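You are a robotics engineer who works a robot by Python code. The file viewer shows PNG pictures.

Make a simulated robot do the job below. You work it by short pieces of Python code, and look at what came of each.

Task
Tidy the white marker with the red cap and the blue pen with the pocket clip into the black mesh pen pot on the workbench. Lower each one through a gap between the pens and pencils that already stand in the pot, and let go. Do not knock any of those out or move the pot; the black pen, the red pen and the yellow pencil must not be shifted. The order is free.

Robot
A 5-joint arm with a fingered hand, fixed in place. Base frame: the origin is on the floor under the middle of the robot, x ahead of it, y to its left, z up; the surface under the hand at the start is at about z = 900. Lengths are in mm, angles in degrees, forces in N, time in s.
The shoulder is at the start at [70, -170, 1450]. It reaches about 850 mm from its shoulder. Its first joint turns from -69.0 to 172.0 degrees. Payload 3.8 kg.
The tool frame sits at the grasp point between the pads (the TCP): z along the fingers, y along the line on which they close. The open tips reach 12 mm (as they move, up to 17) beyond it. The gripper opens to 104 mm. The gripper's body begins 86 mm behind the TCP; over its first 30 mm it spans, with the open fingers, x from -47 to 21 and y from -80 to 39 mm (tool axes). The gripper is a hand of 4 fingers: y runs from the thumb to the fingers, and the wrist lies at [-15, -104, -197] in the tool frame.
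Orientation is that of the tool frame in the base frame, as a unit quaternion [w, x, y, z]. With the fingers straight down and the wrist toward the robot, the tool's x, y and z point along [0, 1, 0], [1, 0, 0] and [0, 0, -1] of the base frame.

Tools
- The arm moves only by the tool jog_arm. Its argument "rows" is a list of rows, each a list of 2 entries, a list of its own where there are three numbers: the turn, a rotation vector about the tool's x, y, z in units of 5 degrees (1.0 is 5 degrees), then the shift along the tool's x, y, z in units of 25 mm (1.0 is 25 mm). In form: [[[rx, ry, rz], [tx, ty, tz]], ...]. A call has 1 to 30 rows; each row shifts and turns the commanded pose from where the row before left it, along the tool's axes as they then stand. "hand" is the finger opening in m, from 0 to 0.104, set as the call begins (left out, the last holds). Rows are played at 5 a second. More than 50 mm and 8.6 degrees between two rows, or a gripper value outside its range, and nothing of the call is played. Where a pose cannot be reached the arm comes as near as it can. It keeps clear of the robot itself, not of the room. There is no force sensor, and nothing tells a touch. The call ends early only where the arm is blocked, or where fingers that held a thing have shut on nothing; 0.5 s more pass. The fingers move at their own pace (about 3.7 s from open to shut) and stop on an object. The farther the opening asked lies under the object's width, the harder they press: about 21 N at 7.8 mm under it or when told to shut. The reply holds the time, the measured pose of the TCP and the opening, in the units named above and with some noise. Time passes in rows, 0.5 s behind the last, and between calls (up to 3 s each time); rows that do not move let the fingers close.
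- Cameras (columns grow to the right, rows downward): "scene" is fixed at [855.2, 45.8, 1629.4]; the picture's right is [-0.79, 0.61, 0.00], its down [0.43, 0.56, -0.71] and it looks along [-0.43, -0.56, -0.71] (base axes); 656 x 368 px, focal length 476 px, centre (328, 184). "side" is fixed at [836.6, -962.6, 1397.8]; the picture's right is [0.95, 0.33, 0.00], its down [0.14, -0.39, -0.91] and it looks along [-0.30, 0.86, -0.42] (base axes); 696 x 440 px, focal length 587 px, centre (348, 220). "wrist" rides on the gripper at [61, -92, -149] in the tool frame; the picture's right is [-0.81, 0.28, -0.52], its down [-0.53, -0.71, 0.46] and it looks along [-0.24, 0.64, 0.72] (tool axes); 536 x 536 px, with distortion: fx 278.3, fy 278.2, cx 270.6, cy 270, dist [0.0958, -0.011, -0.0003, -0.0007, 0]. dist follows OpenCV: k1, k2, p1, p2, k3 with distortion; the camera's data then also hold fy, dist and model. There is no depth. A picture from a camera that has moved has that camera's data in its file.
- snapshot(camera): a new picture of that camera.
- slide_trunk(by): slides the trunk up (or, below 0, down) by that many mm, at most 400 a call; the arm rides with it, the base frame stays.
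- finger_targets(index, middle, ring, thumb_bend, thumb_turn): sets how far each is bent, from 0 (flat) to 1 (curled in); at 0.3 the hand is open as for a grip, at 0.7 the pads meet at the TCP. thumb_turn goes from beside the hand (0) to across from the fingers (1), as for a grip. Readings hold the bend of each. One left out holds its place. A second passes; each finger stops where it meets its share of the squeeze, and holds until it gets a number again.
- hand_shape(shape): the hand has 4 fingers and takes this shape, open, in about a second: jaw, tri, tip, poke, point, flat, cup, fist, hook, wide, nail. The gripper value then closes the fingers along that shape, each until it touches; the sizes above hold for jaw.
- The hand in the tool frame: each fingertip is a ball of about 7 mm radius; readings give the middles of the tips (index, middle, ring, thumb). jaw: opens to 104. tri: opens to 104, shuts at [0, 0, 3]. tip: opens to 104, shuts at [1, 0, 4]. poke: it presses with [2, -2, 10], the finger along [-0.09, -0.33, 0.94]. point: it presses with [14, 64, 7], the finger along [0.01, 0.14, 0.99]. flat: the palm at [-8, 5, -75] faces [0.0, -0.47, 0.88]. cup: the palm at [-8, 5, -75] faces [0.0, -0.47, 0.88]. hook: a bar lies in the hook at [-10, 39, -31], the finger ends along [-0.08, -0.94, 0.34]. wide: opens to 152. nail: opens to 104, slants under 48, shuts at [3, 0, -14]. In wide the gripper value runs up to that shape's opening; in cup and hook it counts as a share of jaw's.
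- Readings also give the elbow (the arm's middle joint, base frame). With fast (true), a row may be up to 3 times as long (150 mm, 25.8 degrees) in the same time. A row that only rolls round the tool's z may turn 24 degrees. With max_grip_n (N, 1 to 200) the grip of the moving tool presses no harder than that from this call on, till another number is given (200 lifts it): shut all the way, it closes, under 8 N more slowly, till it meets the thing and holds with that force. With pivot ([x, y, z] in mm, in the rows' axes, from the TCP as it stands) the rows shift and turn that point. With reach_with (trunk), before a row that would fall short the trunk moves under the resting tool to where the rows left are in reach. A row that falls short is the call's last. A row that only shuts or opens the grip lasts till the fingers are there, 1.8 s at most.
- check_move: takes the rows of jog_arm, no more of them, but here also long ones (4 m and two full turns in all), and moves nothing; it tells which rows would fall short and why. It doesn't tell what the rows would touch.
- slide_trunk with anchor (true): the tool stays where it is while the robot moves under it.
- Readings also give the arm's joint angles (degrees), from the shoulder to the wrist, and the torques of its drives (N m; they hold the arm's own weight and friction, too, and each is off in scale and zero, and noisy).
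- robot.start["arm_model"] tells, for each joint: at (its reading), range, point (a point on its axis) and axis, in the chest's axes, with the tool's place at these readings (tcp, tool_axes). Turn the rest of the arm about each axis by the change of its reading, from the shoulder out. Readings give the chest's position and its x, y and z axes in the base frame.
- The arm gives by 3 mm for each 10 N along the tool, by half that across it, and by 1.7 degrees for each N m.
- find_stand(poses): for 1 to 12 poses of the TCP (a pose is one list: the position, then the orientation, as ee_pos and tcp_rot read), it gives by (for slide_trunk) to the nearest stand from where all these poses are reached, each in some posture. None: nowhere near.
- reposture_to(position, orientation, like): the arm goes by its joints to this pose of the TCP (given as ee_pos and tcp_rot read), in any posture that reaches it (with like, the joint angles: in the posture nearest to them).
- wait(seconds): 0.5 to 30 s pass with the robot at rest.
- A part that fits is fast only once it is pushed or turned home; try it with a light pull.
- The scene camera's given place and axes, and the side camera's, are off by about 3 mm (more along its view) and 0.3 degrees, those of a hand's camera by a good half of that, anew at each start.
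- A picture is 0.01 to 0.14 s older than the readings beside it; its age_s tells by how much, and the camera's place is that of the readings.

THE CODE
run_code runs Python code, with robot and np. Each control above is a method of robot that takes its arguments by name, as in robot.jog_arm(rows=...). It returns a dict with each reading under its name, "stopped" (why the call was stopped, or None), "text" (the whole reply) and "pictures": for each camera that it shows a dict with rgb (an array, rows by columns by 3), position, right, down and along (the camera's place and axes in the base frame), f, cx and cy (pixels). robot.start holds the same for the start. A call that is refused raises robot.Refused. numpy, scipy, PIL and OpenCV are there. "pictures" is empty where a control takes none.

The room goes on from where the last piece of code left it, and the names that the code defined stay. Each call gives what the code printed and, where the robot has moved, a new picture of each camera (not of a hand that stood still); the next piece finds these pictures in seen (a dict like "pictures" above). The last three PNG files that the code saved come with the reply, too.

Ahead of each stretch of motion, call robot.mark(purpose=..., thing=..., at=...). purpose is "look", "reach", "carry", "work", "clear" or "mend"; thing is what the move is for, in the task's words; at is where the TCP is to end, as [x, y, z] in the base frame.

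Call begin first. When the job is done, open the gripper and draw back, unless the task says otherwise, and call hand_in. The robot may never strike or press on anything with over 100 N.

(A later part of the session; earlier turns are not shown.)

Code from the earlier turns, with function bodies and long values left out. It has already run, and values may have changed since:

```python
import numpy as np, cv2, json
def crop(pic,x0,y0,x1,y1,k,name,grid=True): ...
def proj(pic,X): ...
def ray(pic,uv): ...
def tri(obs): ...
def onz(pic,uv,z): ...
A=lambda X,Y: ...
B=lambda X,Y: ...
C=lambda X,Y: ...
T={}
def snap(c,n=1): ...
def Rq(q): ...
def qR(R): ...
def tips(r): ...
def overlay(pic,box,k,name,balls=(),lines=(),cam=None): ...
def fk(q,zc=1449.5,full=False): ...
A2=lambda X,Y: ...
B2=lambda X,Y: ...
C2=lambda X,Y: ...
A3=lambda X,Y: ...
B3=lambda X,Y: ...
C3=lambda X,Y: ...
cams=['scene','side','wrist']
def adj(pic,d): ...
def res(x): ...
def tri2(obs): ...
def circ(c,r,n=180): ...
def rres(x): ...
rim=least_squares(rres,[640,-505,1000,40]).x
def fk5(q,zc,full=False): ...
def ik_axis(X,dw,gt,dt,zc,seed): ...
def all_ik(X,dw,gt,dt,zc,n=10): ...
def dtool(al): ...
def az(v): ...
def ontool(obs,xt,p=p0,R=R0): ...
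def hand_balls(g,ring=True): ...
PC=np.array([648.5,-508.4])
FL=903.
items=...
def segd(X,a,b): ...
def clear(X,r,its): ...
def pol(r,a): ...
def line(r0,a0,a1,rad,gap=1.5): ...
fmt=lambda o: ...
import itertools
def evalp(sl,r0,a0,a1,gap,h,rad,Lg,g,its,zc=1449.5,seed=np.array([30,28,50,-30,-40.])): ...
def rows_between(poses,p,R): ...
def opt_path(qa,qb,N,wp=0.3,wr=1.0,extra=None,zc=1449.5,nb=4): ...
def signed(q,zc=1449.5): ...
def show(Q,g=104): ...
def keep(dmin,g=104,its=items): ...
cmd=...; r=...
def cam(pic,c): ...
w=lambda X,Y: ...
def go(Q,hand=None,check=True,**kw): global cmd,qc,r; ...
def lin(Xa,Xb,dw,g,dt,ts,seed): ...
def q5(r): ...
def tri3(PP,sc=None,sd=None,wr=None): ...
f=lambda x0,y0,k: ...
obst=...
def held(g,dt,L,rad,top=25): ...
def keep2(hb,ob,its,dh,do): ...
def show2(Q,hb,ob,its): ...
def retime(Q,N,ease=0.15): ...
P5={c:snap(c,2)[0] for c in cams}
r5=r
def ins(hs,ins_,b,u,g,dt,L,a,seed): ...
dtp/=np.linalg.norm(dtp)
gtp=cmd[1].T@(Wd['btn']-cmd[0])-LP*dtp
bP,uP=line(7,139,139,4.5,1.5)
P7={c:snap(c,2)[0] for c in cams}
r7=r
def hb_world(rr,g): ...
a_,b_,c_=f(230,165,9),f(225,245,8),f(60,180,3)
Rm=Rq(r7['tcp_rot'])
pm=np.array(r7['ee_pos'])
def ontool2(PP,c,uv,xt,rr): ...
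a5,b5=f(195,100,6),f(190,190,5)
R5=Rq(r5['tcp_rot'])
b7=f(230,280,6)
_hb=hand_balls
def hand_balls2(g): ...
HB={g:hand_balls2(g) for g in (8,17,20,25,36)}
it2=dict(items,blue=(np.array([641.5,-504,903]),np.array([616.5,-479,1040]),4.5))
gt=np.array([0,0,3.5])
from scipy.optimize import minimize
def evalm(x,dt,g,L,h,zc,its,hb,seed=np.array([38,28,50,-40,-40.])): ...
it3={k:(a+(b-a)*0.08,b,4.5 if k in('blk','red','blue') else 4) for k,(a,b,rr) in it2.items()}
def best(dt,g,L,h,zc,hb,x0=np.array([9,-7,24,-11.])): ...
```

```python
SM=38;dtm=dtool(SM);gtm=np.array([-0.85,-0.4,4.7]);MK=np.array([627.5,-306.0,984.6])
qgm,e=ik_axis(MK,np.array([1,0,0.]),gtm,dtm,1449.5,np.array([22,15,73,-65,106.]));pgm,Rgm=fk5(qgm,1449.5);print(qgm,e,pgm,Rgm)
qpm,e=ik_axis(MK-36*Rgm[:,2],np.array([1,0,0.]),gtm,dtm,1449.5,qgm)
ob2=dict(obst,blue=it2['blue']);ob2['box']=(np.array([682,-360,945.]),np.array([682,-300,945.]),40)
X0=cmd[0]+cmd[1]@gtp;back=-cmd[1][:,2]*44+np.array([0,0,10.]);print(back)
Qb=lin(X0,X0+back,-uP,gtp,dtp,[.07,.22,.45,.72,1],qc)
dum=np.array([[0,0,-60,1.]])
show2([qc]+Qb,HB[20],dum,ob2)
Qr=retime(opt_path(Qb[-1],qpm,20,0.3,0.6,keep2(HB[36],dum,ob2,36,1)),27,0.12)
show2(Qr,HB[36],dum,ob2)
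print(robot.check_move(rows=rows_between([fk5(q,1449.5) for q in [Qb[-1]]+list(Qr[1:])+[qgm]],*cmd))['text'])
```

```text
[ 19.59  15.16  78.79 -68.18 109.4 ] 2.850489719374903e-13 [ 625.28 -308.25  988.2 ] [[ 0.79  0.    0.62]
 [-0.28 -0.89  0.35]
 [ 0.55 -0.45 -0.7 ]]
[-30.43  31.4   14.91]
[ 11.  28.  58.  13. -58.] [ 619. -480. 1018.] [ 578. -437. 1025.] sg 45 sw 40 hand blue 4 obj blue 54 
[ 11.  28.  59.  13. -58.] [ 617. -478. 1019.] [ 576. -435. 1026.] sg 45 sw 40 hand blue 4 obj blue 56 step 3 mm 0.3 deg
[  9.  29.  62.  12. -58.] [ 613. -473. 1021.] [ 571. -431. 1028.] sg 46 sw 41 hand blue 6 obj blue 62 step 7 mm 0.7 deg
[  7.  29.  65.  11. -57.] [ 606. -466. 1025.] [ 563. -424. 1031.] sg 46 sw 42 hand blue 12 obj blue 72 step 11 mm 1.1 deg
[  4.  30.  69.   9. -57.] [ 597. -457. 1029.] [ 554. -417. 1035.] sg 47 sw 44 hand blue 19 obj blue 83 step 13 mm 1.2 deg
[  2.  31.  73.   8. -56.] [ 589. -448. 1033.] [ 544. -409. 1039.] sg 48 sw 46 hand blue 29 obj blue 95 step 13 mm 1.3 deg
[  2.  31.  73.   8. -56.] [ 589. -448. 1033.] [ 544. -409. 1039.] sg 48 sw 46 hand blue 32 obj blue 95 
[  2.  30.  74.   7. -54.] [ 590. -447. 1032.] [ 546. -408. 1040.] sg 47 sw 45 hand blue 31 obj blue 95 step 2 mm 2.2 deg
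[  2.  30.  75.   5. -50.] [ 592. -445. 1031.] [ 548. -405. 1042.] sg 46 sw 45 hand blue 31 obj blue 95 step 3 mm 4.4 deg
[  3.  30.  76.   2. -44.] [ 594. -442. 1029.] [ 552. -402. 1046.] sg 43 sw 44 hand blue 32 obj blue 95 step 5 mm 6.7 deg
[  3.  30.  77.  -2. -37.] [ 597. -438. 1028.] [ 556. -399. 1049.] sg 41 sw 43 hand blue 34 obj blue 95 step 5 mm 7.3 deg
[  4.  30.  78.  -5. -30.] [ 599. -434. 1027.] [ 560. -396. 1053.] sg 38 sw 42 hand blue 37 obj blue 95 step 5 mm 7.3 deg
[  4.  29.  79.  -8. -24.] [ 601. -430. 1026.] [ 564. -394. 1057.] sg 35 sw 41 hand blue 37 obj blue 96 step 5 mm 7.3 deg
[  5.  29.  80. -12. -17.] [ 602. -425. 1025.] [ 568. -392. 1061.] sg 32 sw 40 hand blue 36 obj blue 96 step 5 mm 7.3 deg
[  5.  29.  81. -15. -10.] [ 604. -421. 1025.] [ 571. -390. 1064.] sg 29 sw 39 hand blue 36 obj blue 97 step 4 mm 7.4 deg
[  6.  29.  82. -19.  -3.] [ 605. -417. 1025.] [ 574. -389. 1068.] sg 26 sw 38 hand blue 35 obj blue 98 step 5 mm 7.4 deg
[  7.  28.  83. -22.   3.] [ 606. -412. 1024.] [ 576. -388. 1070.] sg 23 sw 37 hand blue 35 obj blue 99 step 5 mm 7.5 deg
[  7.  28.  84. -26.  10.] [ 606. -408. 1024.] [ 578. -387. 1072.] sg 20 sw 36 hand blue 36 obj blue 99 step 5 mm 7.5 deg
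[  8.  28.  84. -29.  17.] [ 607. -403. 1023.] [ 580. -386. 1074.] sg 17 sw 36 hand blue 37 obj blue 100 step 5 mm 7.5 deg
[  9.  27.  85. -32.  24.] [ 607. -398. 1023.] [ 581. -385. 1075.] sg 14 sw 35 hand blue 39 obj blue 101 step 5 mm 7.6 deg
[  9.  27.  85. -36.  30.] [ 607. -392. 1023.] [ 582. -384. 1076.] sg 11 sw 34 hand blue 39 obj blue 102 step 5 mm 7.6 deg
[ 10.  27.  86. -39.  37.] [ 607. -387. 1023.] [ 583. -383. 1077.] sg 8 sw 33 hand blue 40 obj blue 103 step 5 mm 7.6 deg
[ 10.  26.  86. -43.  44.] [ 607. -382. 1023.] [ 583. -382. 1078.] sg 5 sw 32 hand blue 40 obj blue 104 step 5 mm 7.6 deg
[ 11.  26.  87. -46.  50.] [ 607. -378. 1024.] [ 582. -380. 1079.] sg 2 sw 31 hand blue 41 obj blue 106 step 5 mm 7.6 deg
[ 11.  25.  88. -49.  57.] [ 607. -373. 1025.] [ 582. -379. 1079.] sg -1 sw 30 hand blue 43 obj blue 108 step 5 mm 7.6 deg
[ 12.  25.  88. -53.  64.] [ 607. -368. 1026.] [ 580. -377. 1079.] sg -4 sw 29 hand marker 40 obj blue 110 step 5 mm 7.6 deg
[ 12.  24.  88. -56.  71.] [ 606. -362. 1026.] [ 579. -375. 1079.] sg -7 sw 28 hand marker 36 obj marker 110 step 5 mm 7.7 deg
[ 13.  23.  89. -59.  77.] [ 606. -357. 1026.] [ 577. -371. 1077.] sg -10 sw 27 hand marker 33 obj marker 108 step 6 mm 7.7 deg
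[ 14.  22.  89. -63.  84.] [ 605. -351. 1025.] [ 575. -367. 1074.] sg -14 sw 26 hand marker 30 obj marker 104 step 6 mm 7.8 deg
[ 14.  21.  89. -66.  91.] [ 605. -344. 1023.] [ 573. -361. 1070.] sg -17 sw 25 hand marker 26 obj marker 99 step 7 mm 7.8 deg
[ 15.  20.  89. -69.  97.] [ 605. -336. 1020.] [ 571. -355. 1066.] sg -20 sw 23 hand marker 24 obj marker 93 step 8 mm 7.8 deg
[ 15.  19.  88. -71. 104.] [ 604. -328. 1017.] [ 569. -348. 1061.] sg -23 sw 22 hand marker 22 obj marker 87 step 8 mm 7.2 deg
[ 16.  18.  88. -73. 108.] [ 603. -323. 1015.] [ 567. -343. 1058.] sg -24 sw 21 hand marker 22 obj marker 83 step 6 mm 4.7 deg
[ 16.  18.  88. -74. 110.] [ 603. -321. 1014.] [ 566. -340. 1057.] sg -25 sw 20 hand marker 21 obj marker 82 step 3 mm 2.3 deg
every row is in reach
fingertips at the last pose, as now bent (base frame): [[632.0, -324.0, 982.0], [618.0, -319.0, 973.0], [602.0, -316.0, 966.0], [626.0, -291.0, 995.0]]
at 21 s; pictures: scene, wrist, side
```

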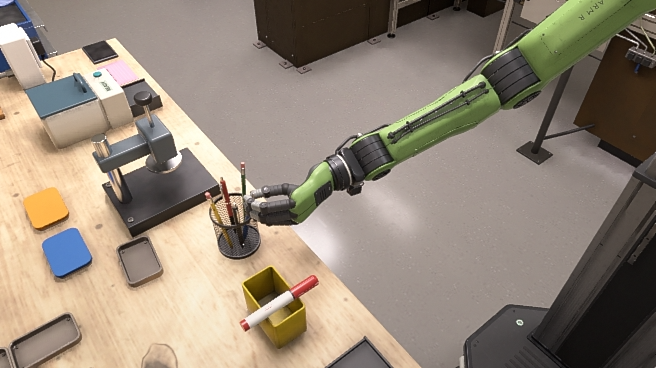

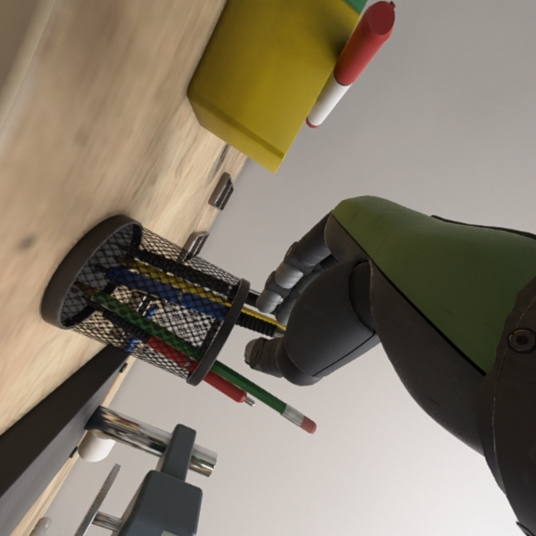

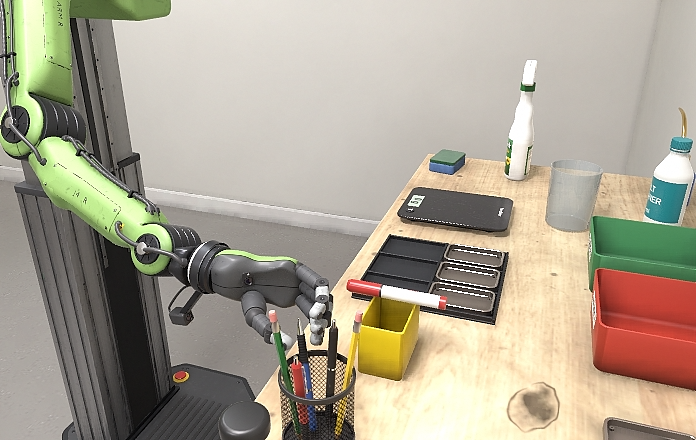

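```python
robot.mark(purpose='clear',thing='blue pen with the pocket clip',at=[float(v) for v in fk5(Qb[-1],1449.5)[0]])
ok=go(Qb)
if ok and not r['stopped']:
    robot.mark(purpose='reach',thing='white marker with the red cap',at=[float(v) for v in pgm])
    go(list(Qr[1:]),hand=0.036)
P8={c:snap(c,2)[0] for c in cams};r8=r
bl=[(t,7) for t in tips(r)]+[(T[k],1) for k in ['mk_cap','mk_mid','mk_end','box1','box2','box4','yel_top','grn_top','red_top','blk_top']]
Lb=[np.array(it2['blue'][:2])]
overlay(P8['scene'],(195,150,345,335),6,'a.png',bl,Lb,cam(P8['scene'],'scene'))
overlay(P8['side'],(260,220,455,440),5,'b.png',bl,Lb,cam(P8['side'],'side'))
overlay(P8['wrist'],(60,90,440,420),3,'c.png',bl,Lb+[circ(rim[:3],rim[3])],cam(P8['wrist'],'wrist'))
```

```text
stopped None pos [587.2, -447.7, 1033.9] err [-1.56  0.68  1.06] rot [ 0.29  0.12 -0.05] gap 17.0 chest [0.3, -0.6, 1448.9]
[[5.3, 17.4, 4.0], [-11.4, 17.2, 4.4], [-27.6, 17.4, -0.5], [0.3, -16.3, 2.9]] [0.62, 0.62, 0.63, 0.63, 1.0] [1.4, 30.8, 0.0, 74.2, 0.0, 7.3, -56.0]
stopped None pos [601.3, -319.5, 1014.5] err [-1.81  1.26  0.82] rot [-0.07 -0.03 -0.1 ] gap 32.9 chest [-0.0, -0.5, 1448.9]
[[6.4, 25.0, 3.5], [-11.3, 25.0, 2.9], [-28.0, 25.3, 0.6], [0.1, -25.5, 2.5]] [0.56, 0.56, 0.56, 0.57, 1.0] [15.9, 17.7, 0.0, 88.8, 0.0, -74.4, 109.6]
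at 28 s; pictures: scene, wrist, side, a.png, b.png, c.png
```

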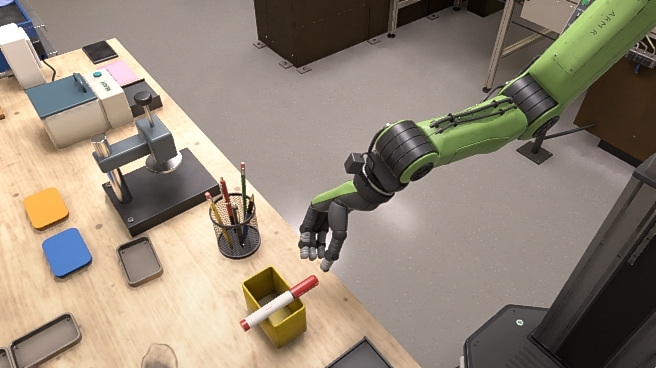

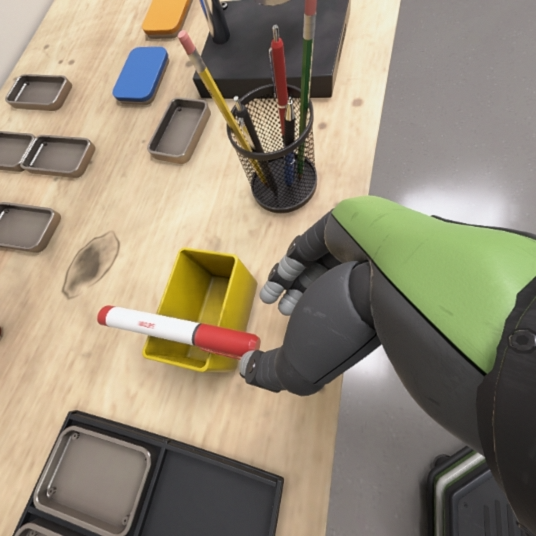

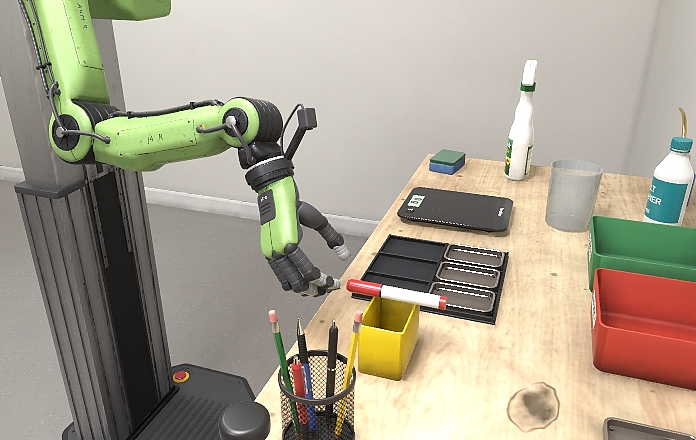

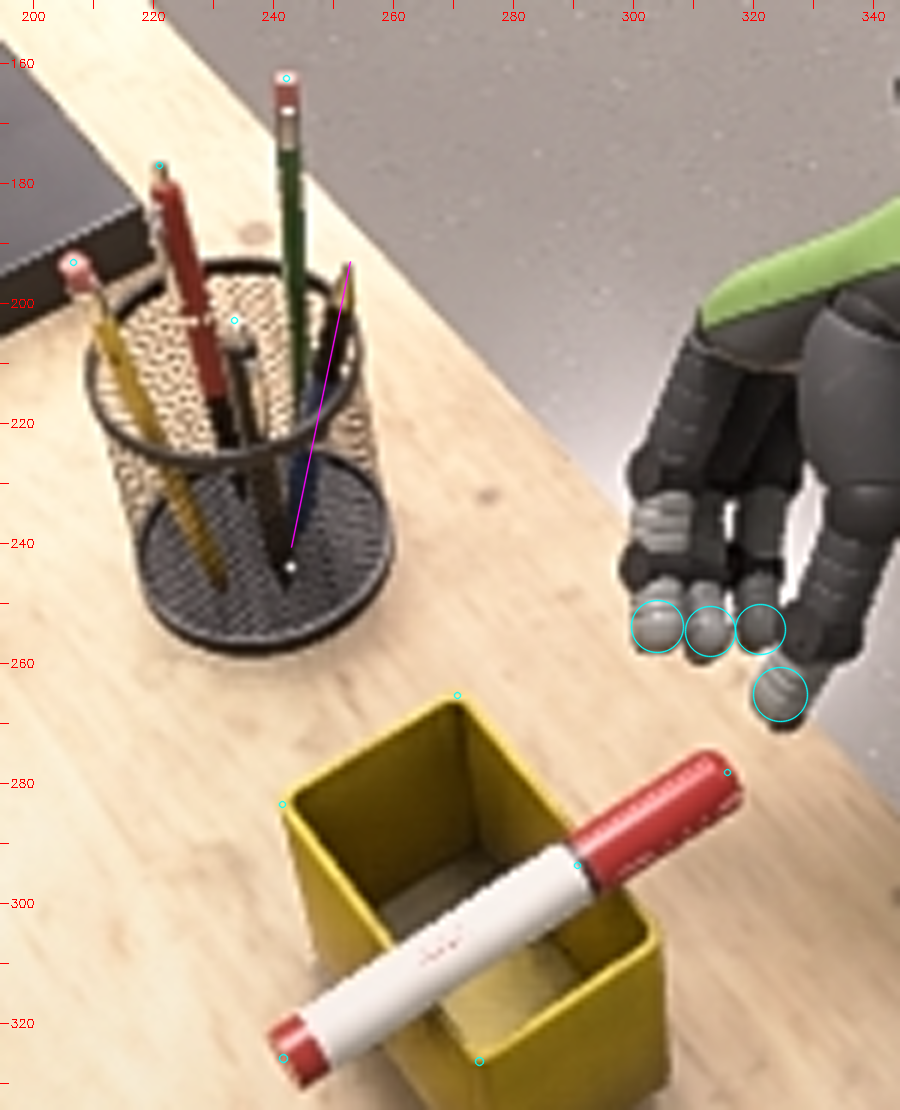

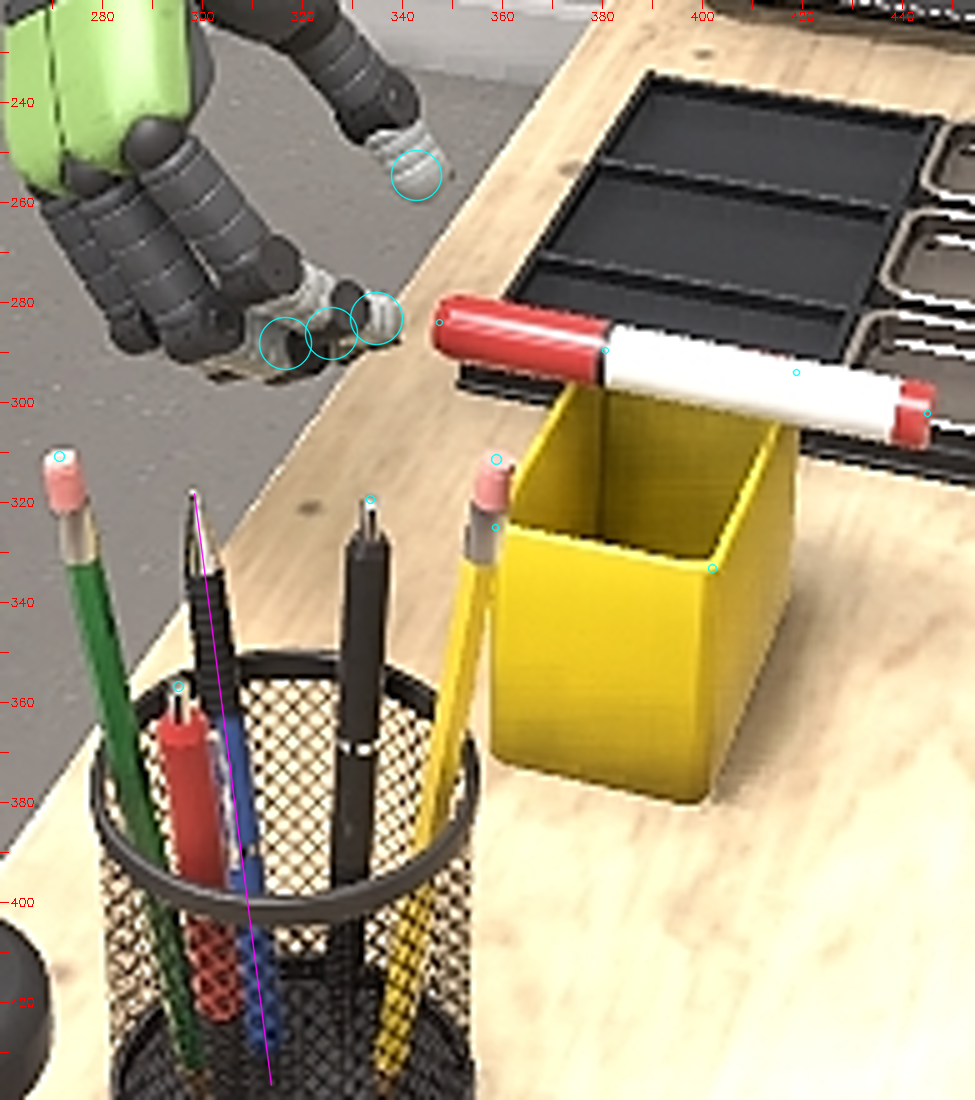

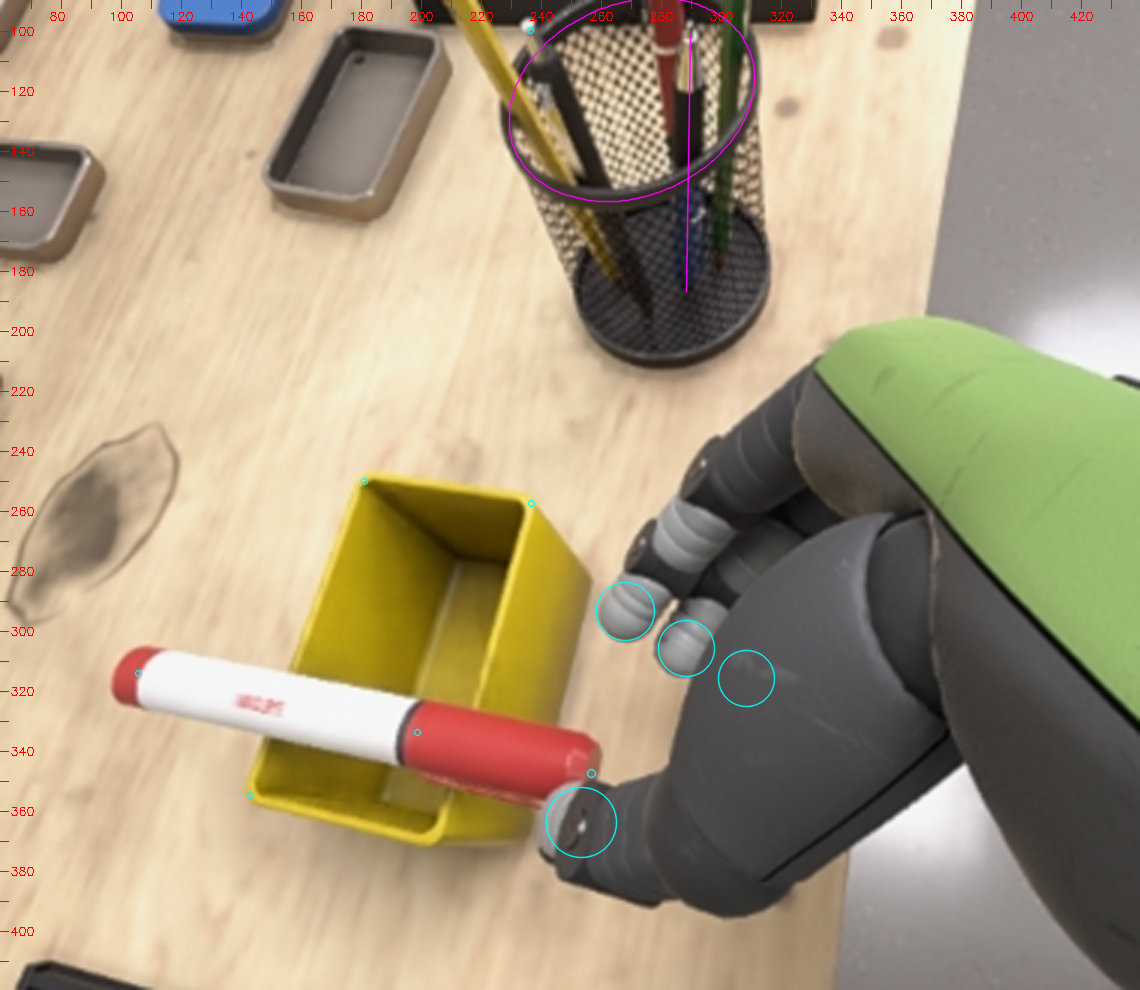

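```python
OFF=np.array([-1.2,1.2,0.7]);MK=np.array([628.,-305.8,984.6])
Xa=cmd[0]+OFF+cmd[1]@gtm
Q=lin(Xa,MK,np.array([1,0,0.]),gtm,dtm,[.15,.36,.58,.77,.91,1],qc)
go(Q);print(tips(r))
P9={c:snap(c,2)[0] for c in cams};r9=r
bl=[(t,7) for t in tips(r)]
Lm=[np.array([[613.3,-305.8,984.6],[748.8,-306.3,984.3]])]
overlay(P9['scene'],(260,215,350,315),9,'a.png',bl,Lm,cam(P9['scene'],'scene'))
overlay(P9['side'],(290,240,400,335),8,'b.png',bl,Lm,cam(P9['side'],'side'))
overlay(P9['wrist'],(90,230,350,400),4,'c.png',bl,Lm,cam(P9['wrist'],'wrist'))
print(Rq(r['tcp_rot']).T@(MK-r['ee_pos']))
```

```text
stopped None pos [626.6, -310.0, 988.8] err [ 0.82 -1.96  0.6 ] rot [-0.13  0.    0.04] gap 32.9 chest [0.1, -0.6, 1448.9]
[[6.4, 25.0, 3.5], [-11.3, 25.0, 2.9], [-28.0, 25.3, 0.6], [0.1, -25.5, 2.5]] [0.56, 0.56, 0.56, 0.57, 1.0] [19.8, 15.2, 0.0, 78.8, 0.0, -68.3, 109.2]
[[ 633.81 -332.92  978.75]
 [ 619.49 -328.29  969.41]
 [ 604.91 -324.81  961.69]
 [ 628.2  -286.31  998.42]]
[-2.36 -1.9   5.3 ]
at 30 s; pictures: scene, wrist, side, a.png, b.png, c.png
```

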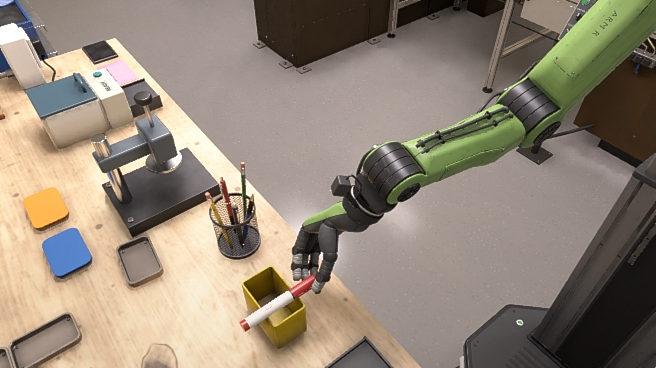

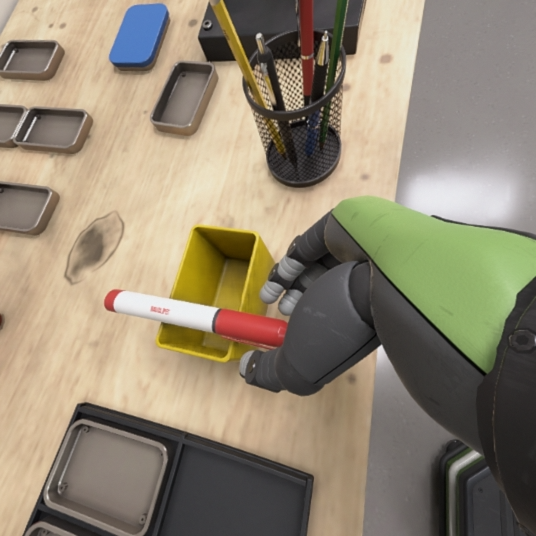

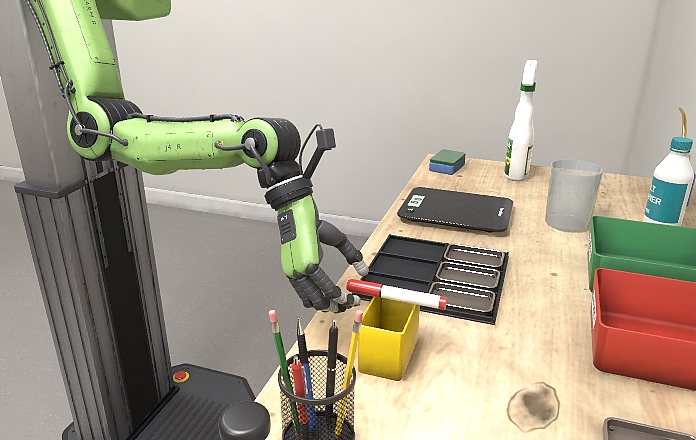

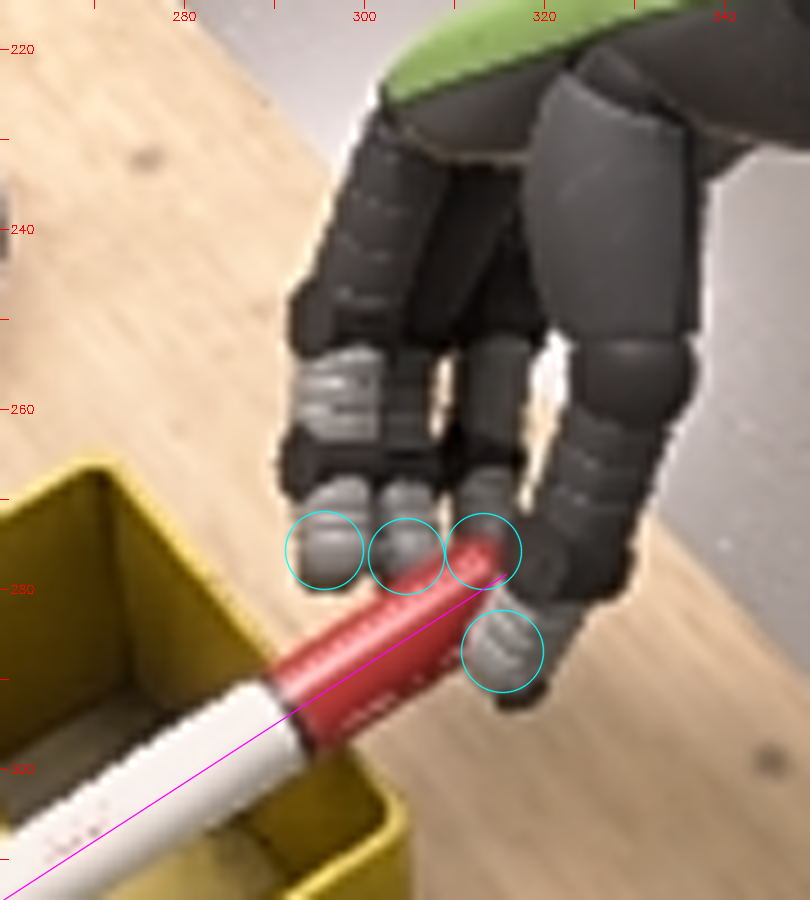

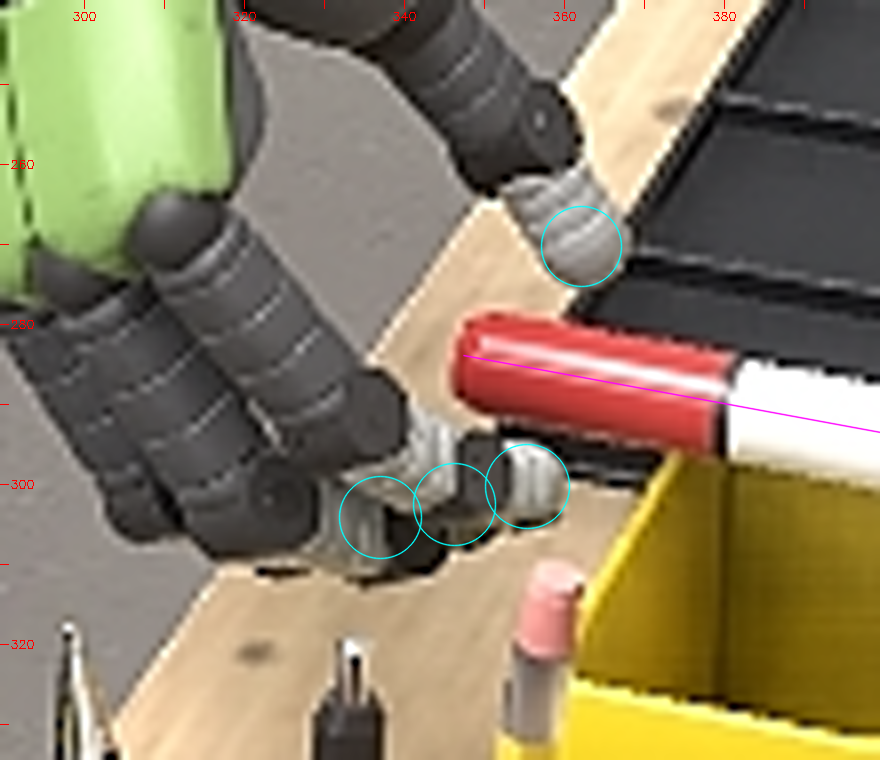

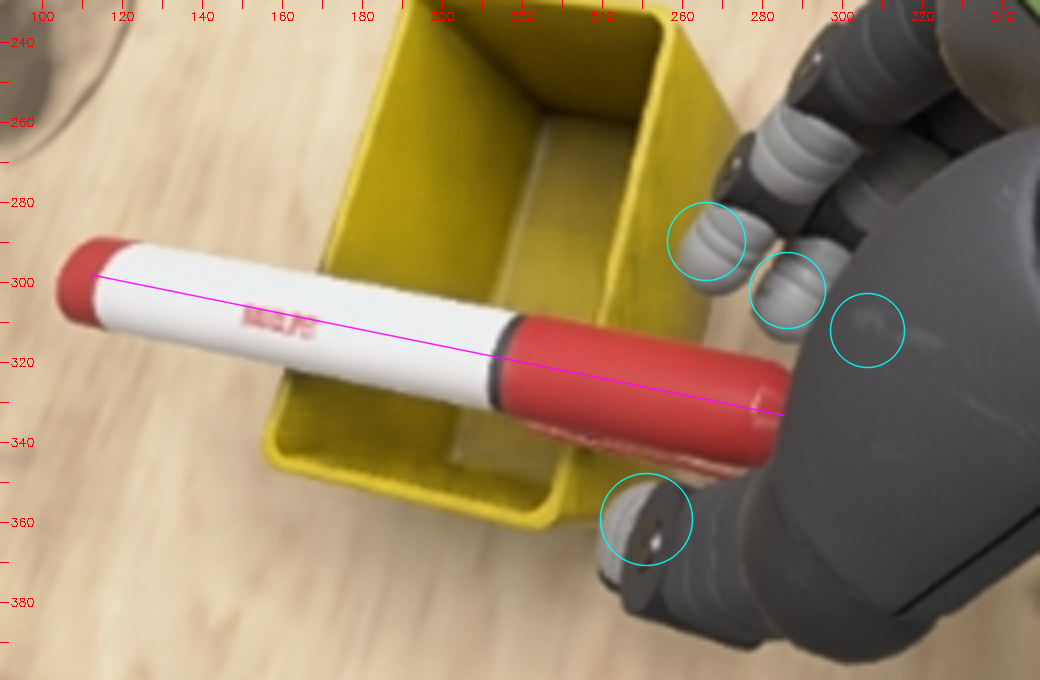

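```python
go([qc],hand=0.0,check=False,max_grip_n=10)
P10={c:snap(c,2)[0] for c in cams};r10=r
bl=[(t,7) for t in tips(r)]
overlay(P10['scene'],(230,225,350,335),8,'a.png',bl,Lm,cam(P10['scene'],'scene'))
overlay(P10['side'],(300,240,455,335),6,'b.png',bl,Lm,cam(P10['side'],'side'))
overlay(P10['wrist'],(90,230,350,400),4,'c.png',[],Lm,cam(P9['wrist'],'wrist'))
```

```text
stopped None pos [626.6, -310.3, 988.9] err [ 0.82 -2.26  0.7 ] rot [-0.13  0.    0.04] gap 9.3 chest [-0.0, -0.5, 1448.9]
[[6.6, 10.4, 4.5], [-10.4, 13.3, 3.8], [-27.2, 5.0, -0.4], [0.1, -15.2, 2.0]] [0.67, 0.66, 0.71, 0.64, 1.0] [19.8, 15.3, 0.0, 78.7, 0.0, -68.3, 109.2]
at 32 s; pictures: scene, wrist, side, a.png, b.png, c.png
```

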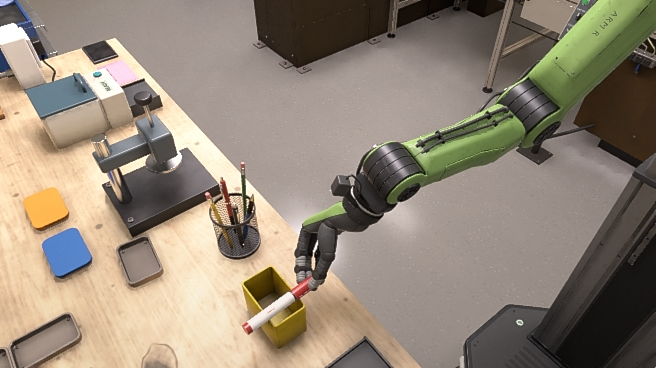

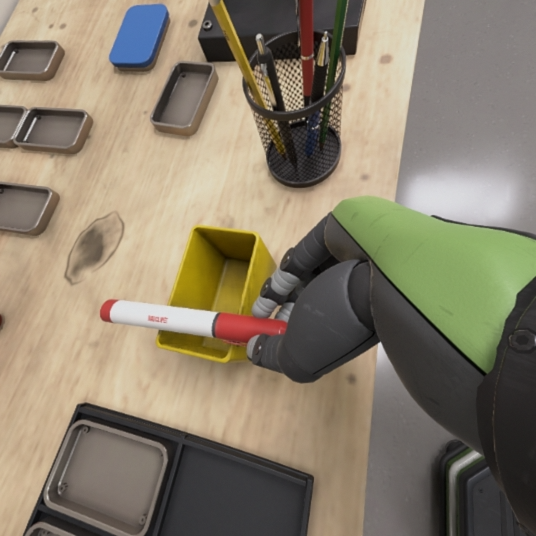

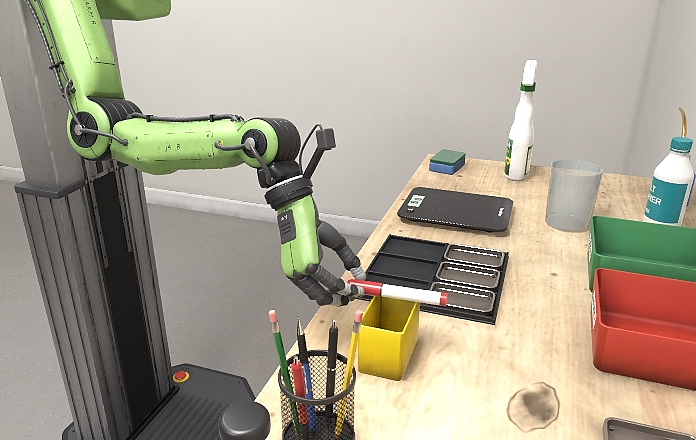

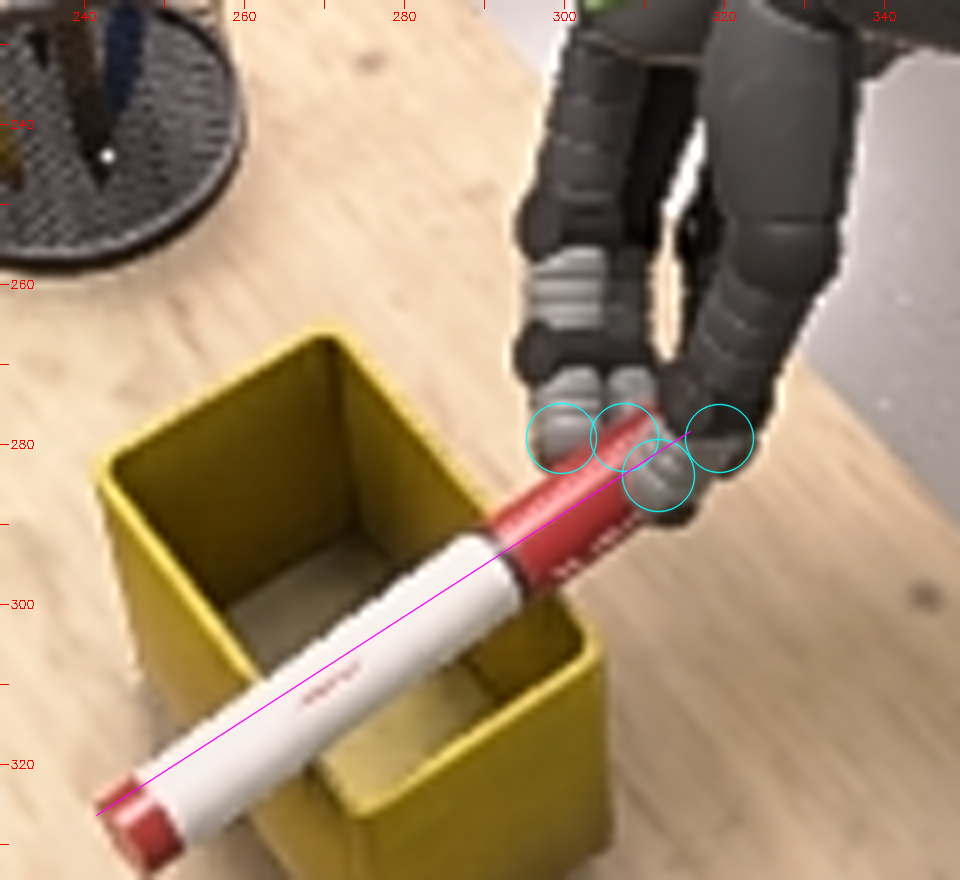

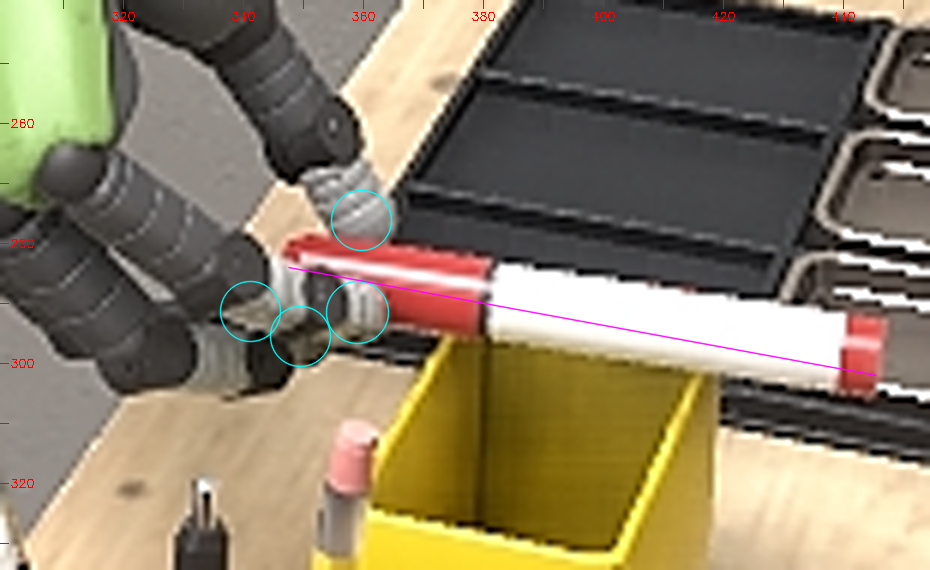

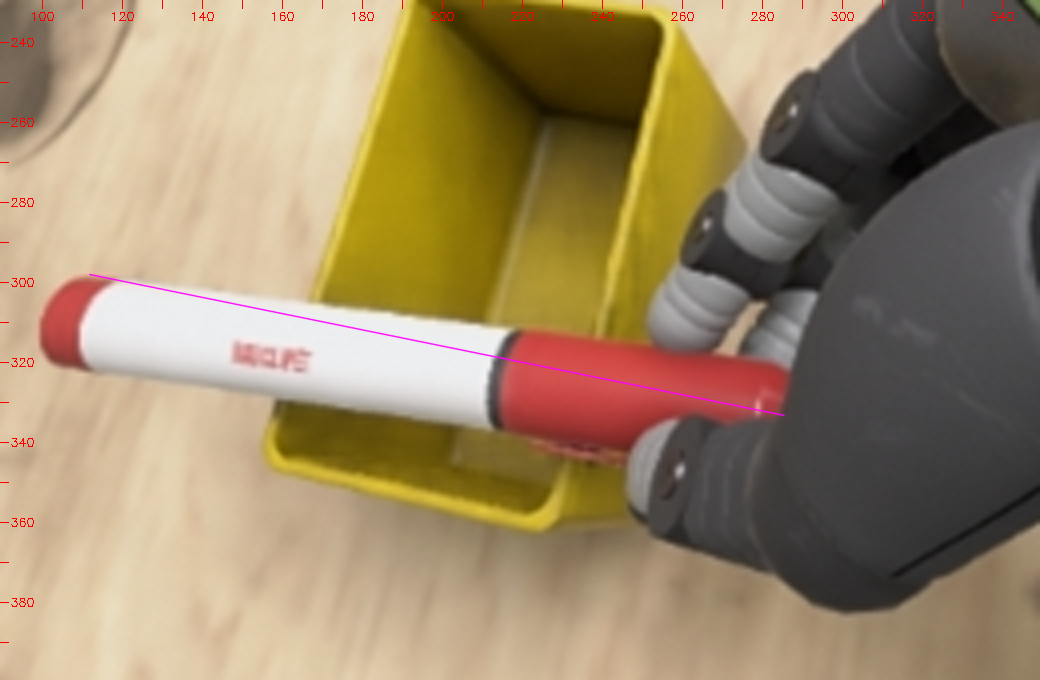

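```python
robot.mark(purpose='carry',thing='white marker with the red cap',at=[675.,-527.,1034.])
Q=lin(MK,MK+[0,-2,14],np.array([1,0,0.]),gtm,dtm,[.15,.4,.7,1],qc)
go(Q)
P11={c:snap(c,2)[0] for c in cams};r11=r
bl=[(t,7) for t in tips(r)]
overlay(P11['scene'],(230,225,350,335),8,'a.png',bl,[],cam(P11['scene'],'scene'))
overlay(P11['side'],(300,240,455,335),6,'b.png',bl,[],cam(P11['side'],'side'))
overlay(P11['wrist'],(90,230,350,400),4,'c.png',[],Lm,cam(P9['wrist'],'wrist'))
```

```text
stopped None pos [625.7, -310.8, 1001.8] err [-0.08 -0.79 -0.43] rot [ 0.21  0.13 -0.01] gap 8.9 chest [-0.0, -0.6, 1448.9]
[[6.6, 10.4, 4.5], [-11.2, 12.0, 5.3], [-28.6, 5.1, -0.3], [0.1, -15.2, 2.0]] [0.67, 0.66, 0.71, 0.64, 1.0] [20.0, 15.6, 0.0, 80.9, 0.0, -70.7, 109.2]
at 33 s; pictures: scene, wrist, side, a.png, b.png, c.png
```

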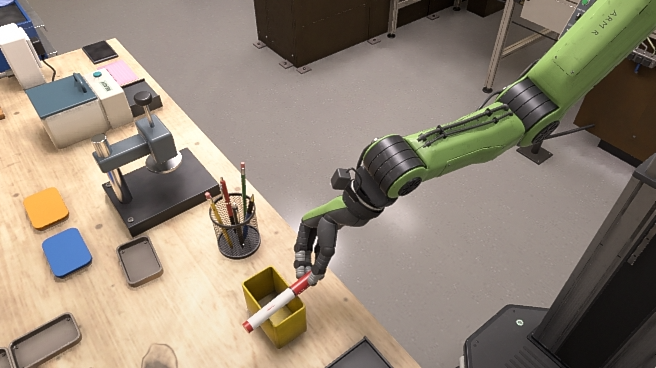

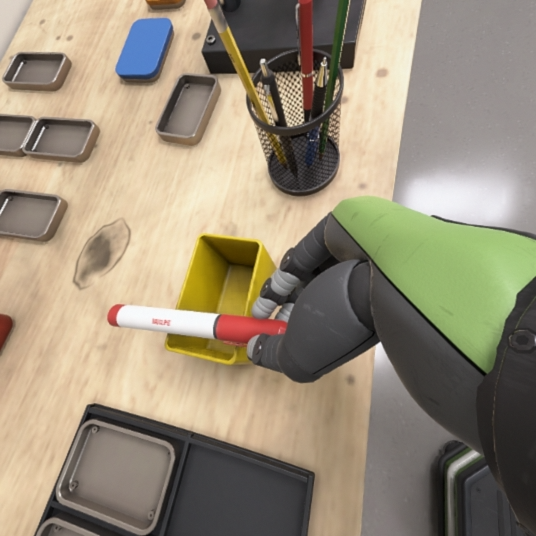

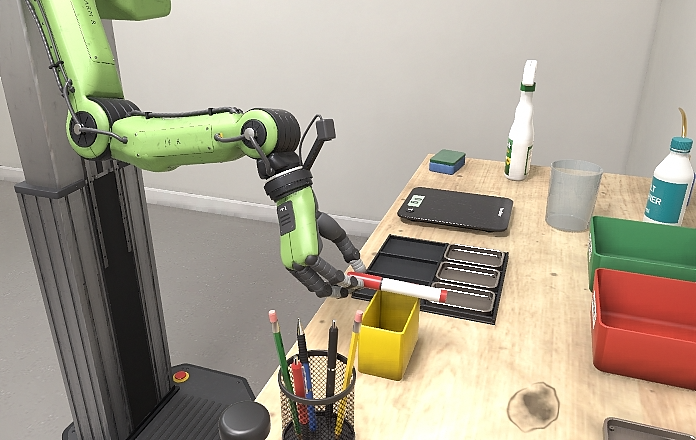

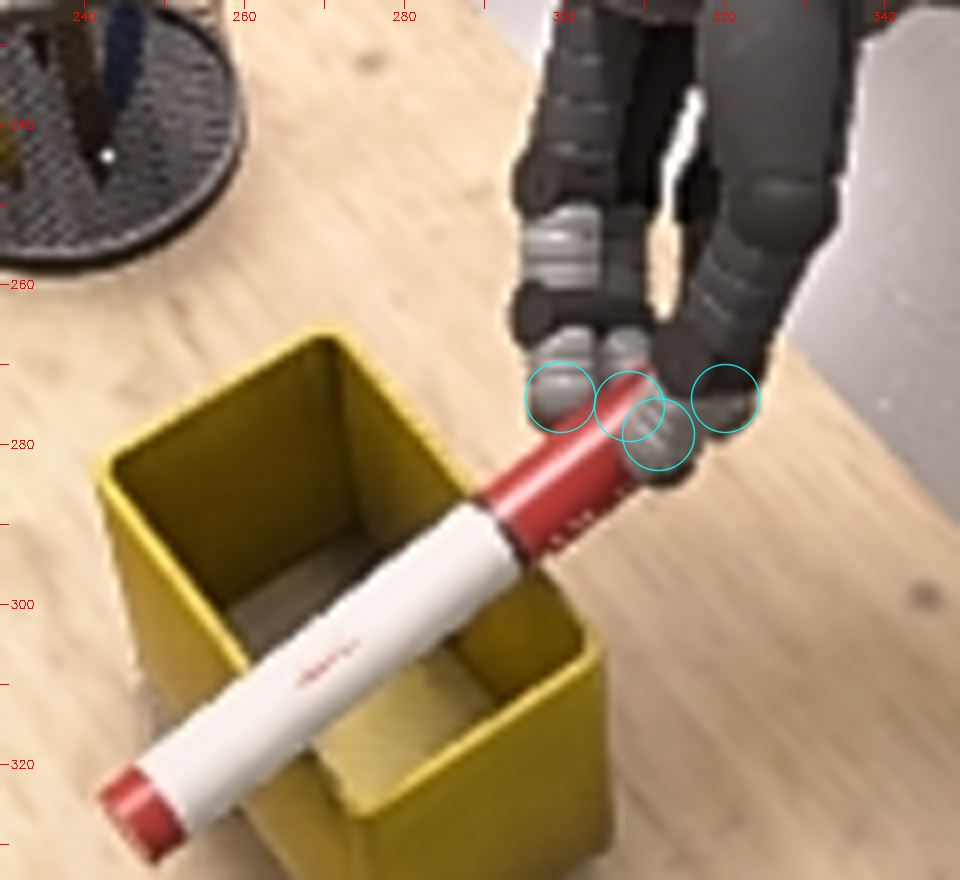

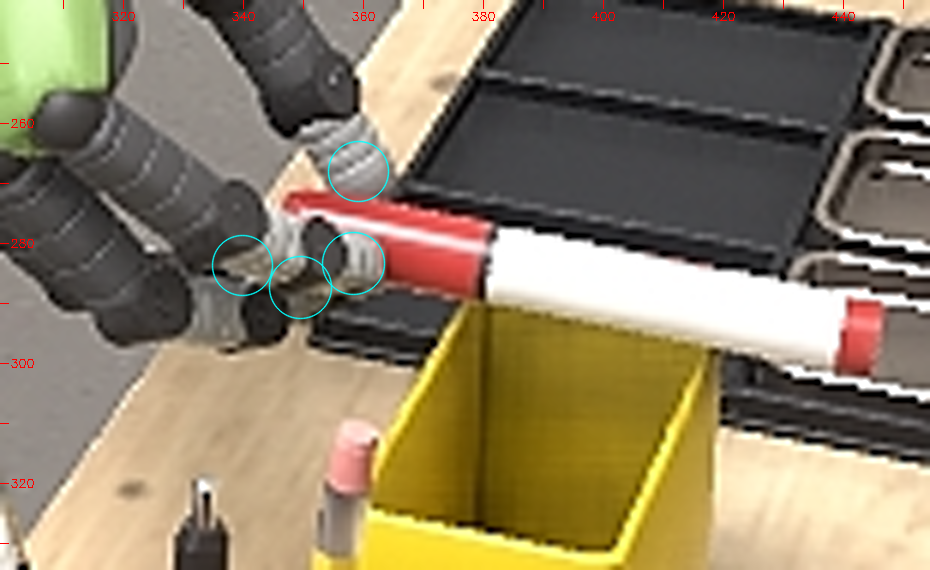

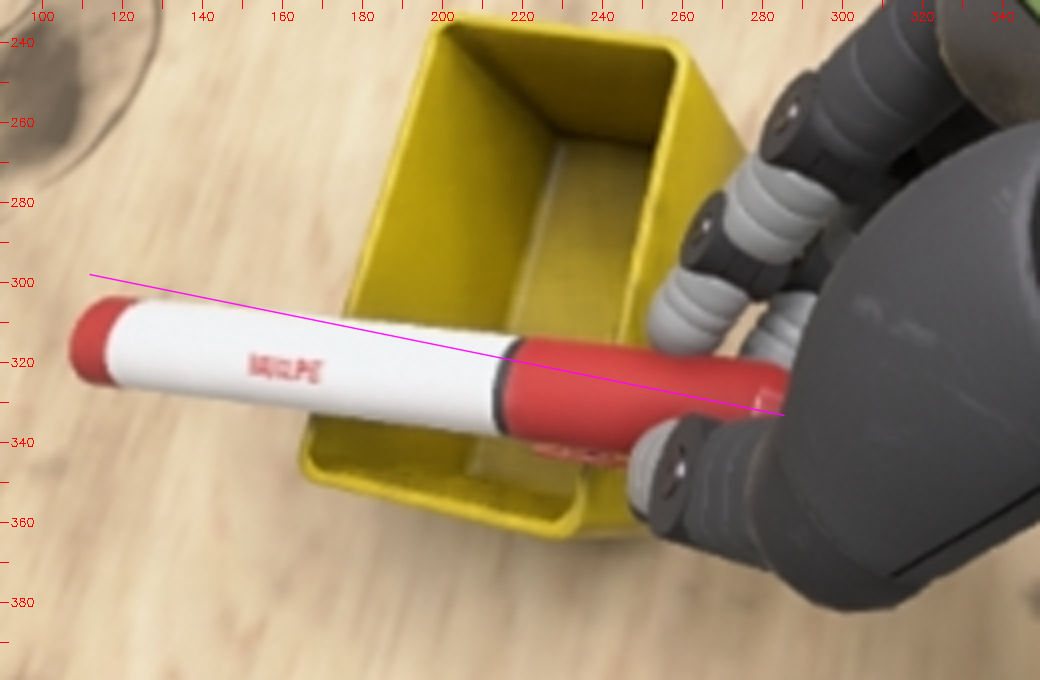

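```python
a_,b_,c_=f(230,225,8),f(300,240,6),f(90,230,4)
def mk_fit(PP,rr,obs):
    out=[]
    for o in obs:
        X,e=tri3(PP,*o);out.append(X);print(X,e,Rq(rr['tcp_rot']).T@(X-rr['ee_pos']))
    d=out[1]-out[0];print('len',np.linalg.norm(d));d/=np.linalg.norm(d);dt=Rq(rr['tcp_rot']).T@d
    print(d,dt,np.degrees(np.arctan2(dt[2],dt[0])),'z at far rim',out[0]+d*(709-out[0][0])/d[0]);return out,d
mk_fit(P10,r10,[(a_(505,562),b_(486,298),c_(511,380)),(a_(160,812),b_(843,350),c_(101,326))])
o11,d11=mk_fit(P11,r11,[(a_(503,530),b_(486,263),c_(515,386)),(a_(165,800),b_(843,333),c_(126,343))])
Pn,_=snap('wrist',2)
print(np.abs(Pn['rgb'].astype(int)-P11['wrist']['rgb'])[295:350,100:250].mean(),np.abs(Pn['rgb'].astype(int)-P11['wrist']['rgb'])[295:350,100:250].max())
overlay(Pn,(90,230,350,400),4,'c.png',[],Lm,cam(P9['wrist'],'wrist'))
```

```text
[ 660.   -303.19  984.88] [array([-0.2,  0.4]), array([ 0.2, -0.5]), array([ 1.3, -0.7])] [22.17 -4.56 25.89]
[ 740.14 -298.55  985.42] [array([-0.2,  0.4]), array([ 0.2, -0.7]), array([ 1.8, -0.8])] [84.37 -8.91 76.44]
len 80.27379054000222
[1.   0.06 0.01] [ 0.77 -0.05  0.63] 39.103204220550175 z at far rim [ 709.   -300.35  985.21]
[ 659.99 -304.35  994.87] [array([-0.7,  0.3]), array([ 0.2, -0.6]), array([2. , 0.2])] [21.5  -2.77 28.21]
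[ 739.85 -298.45  990.21] [array([-1. ,  0.3]), array([ 0.2, -1.1]), array([3. , 0.3])] [80.34 -6.09 82.61]
len 80.20506395890001
[ 1.    0.07 -0.06] [ 0.73 -0.04  0.68] 42.75067246932451 z at far rim [ 709.   -300.73  992.01]
8.291313131313132 14
at 33 s; pictures: c.png
```

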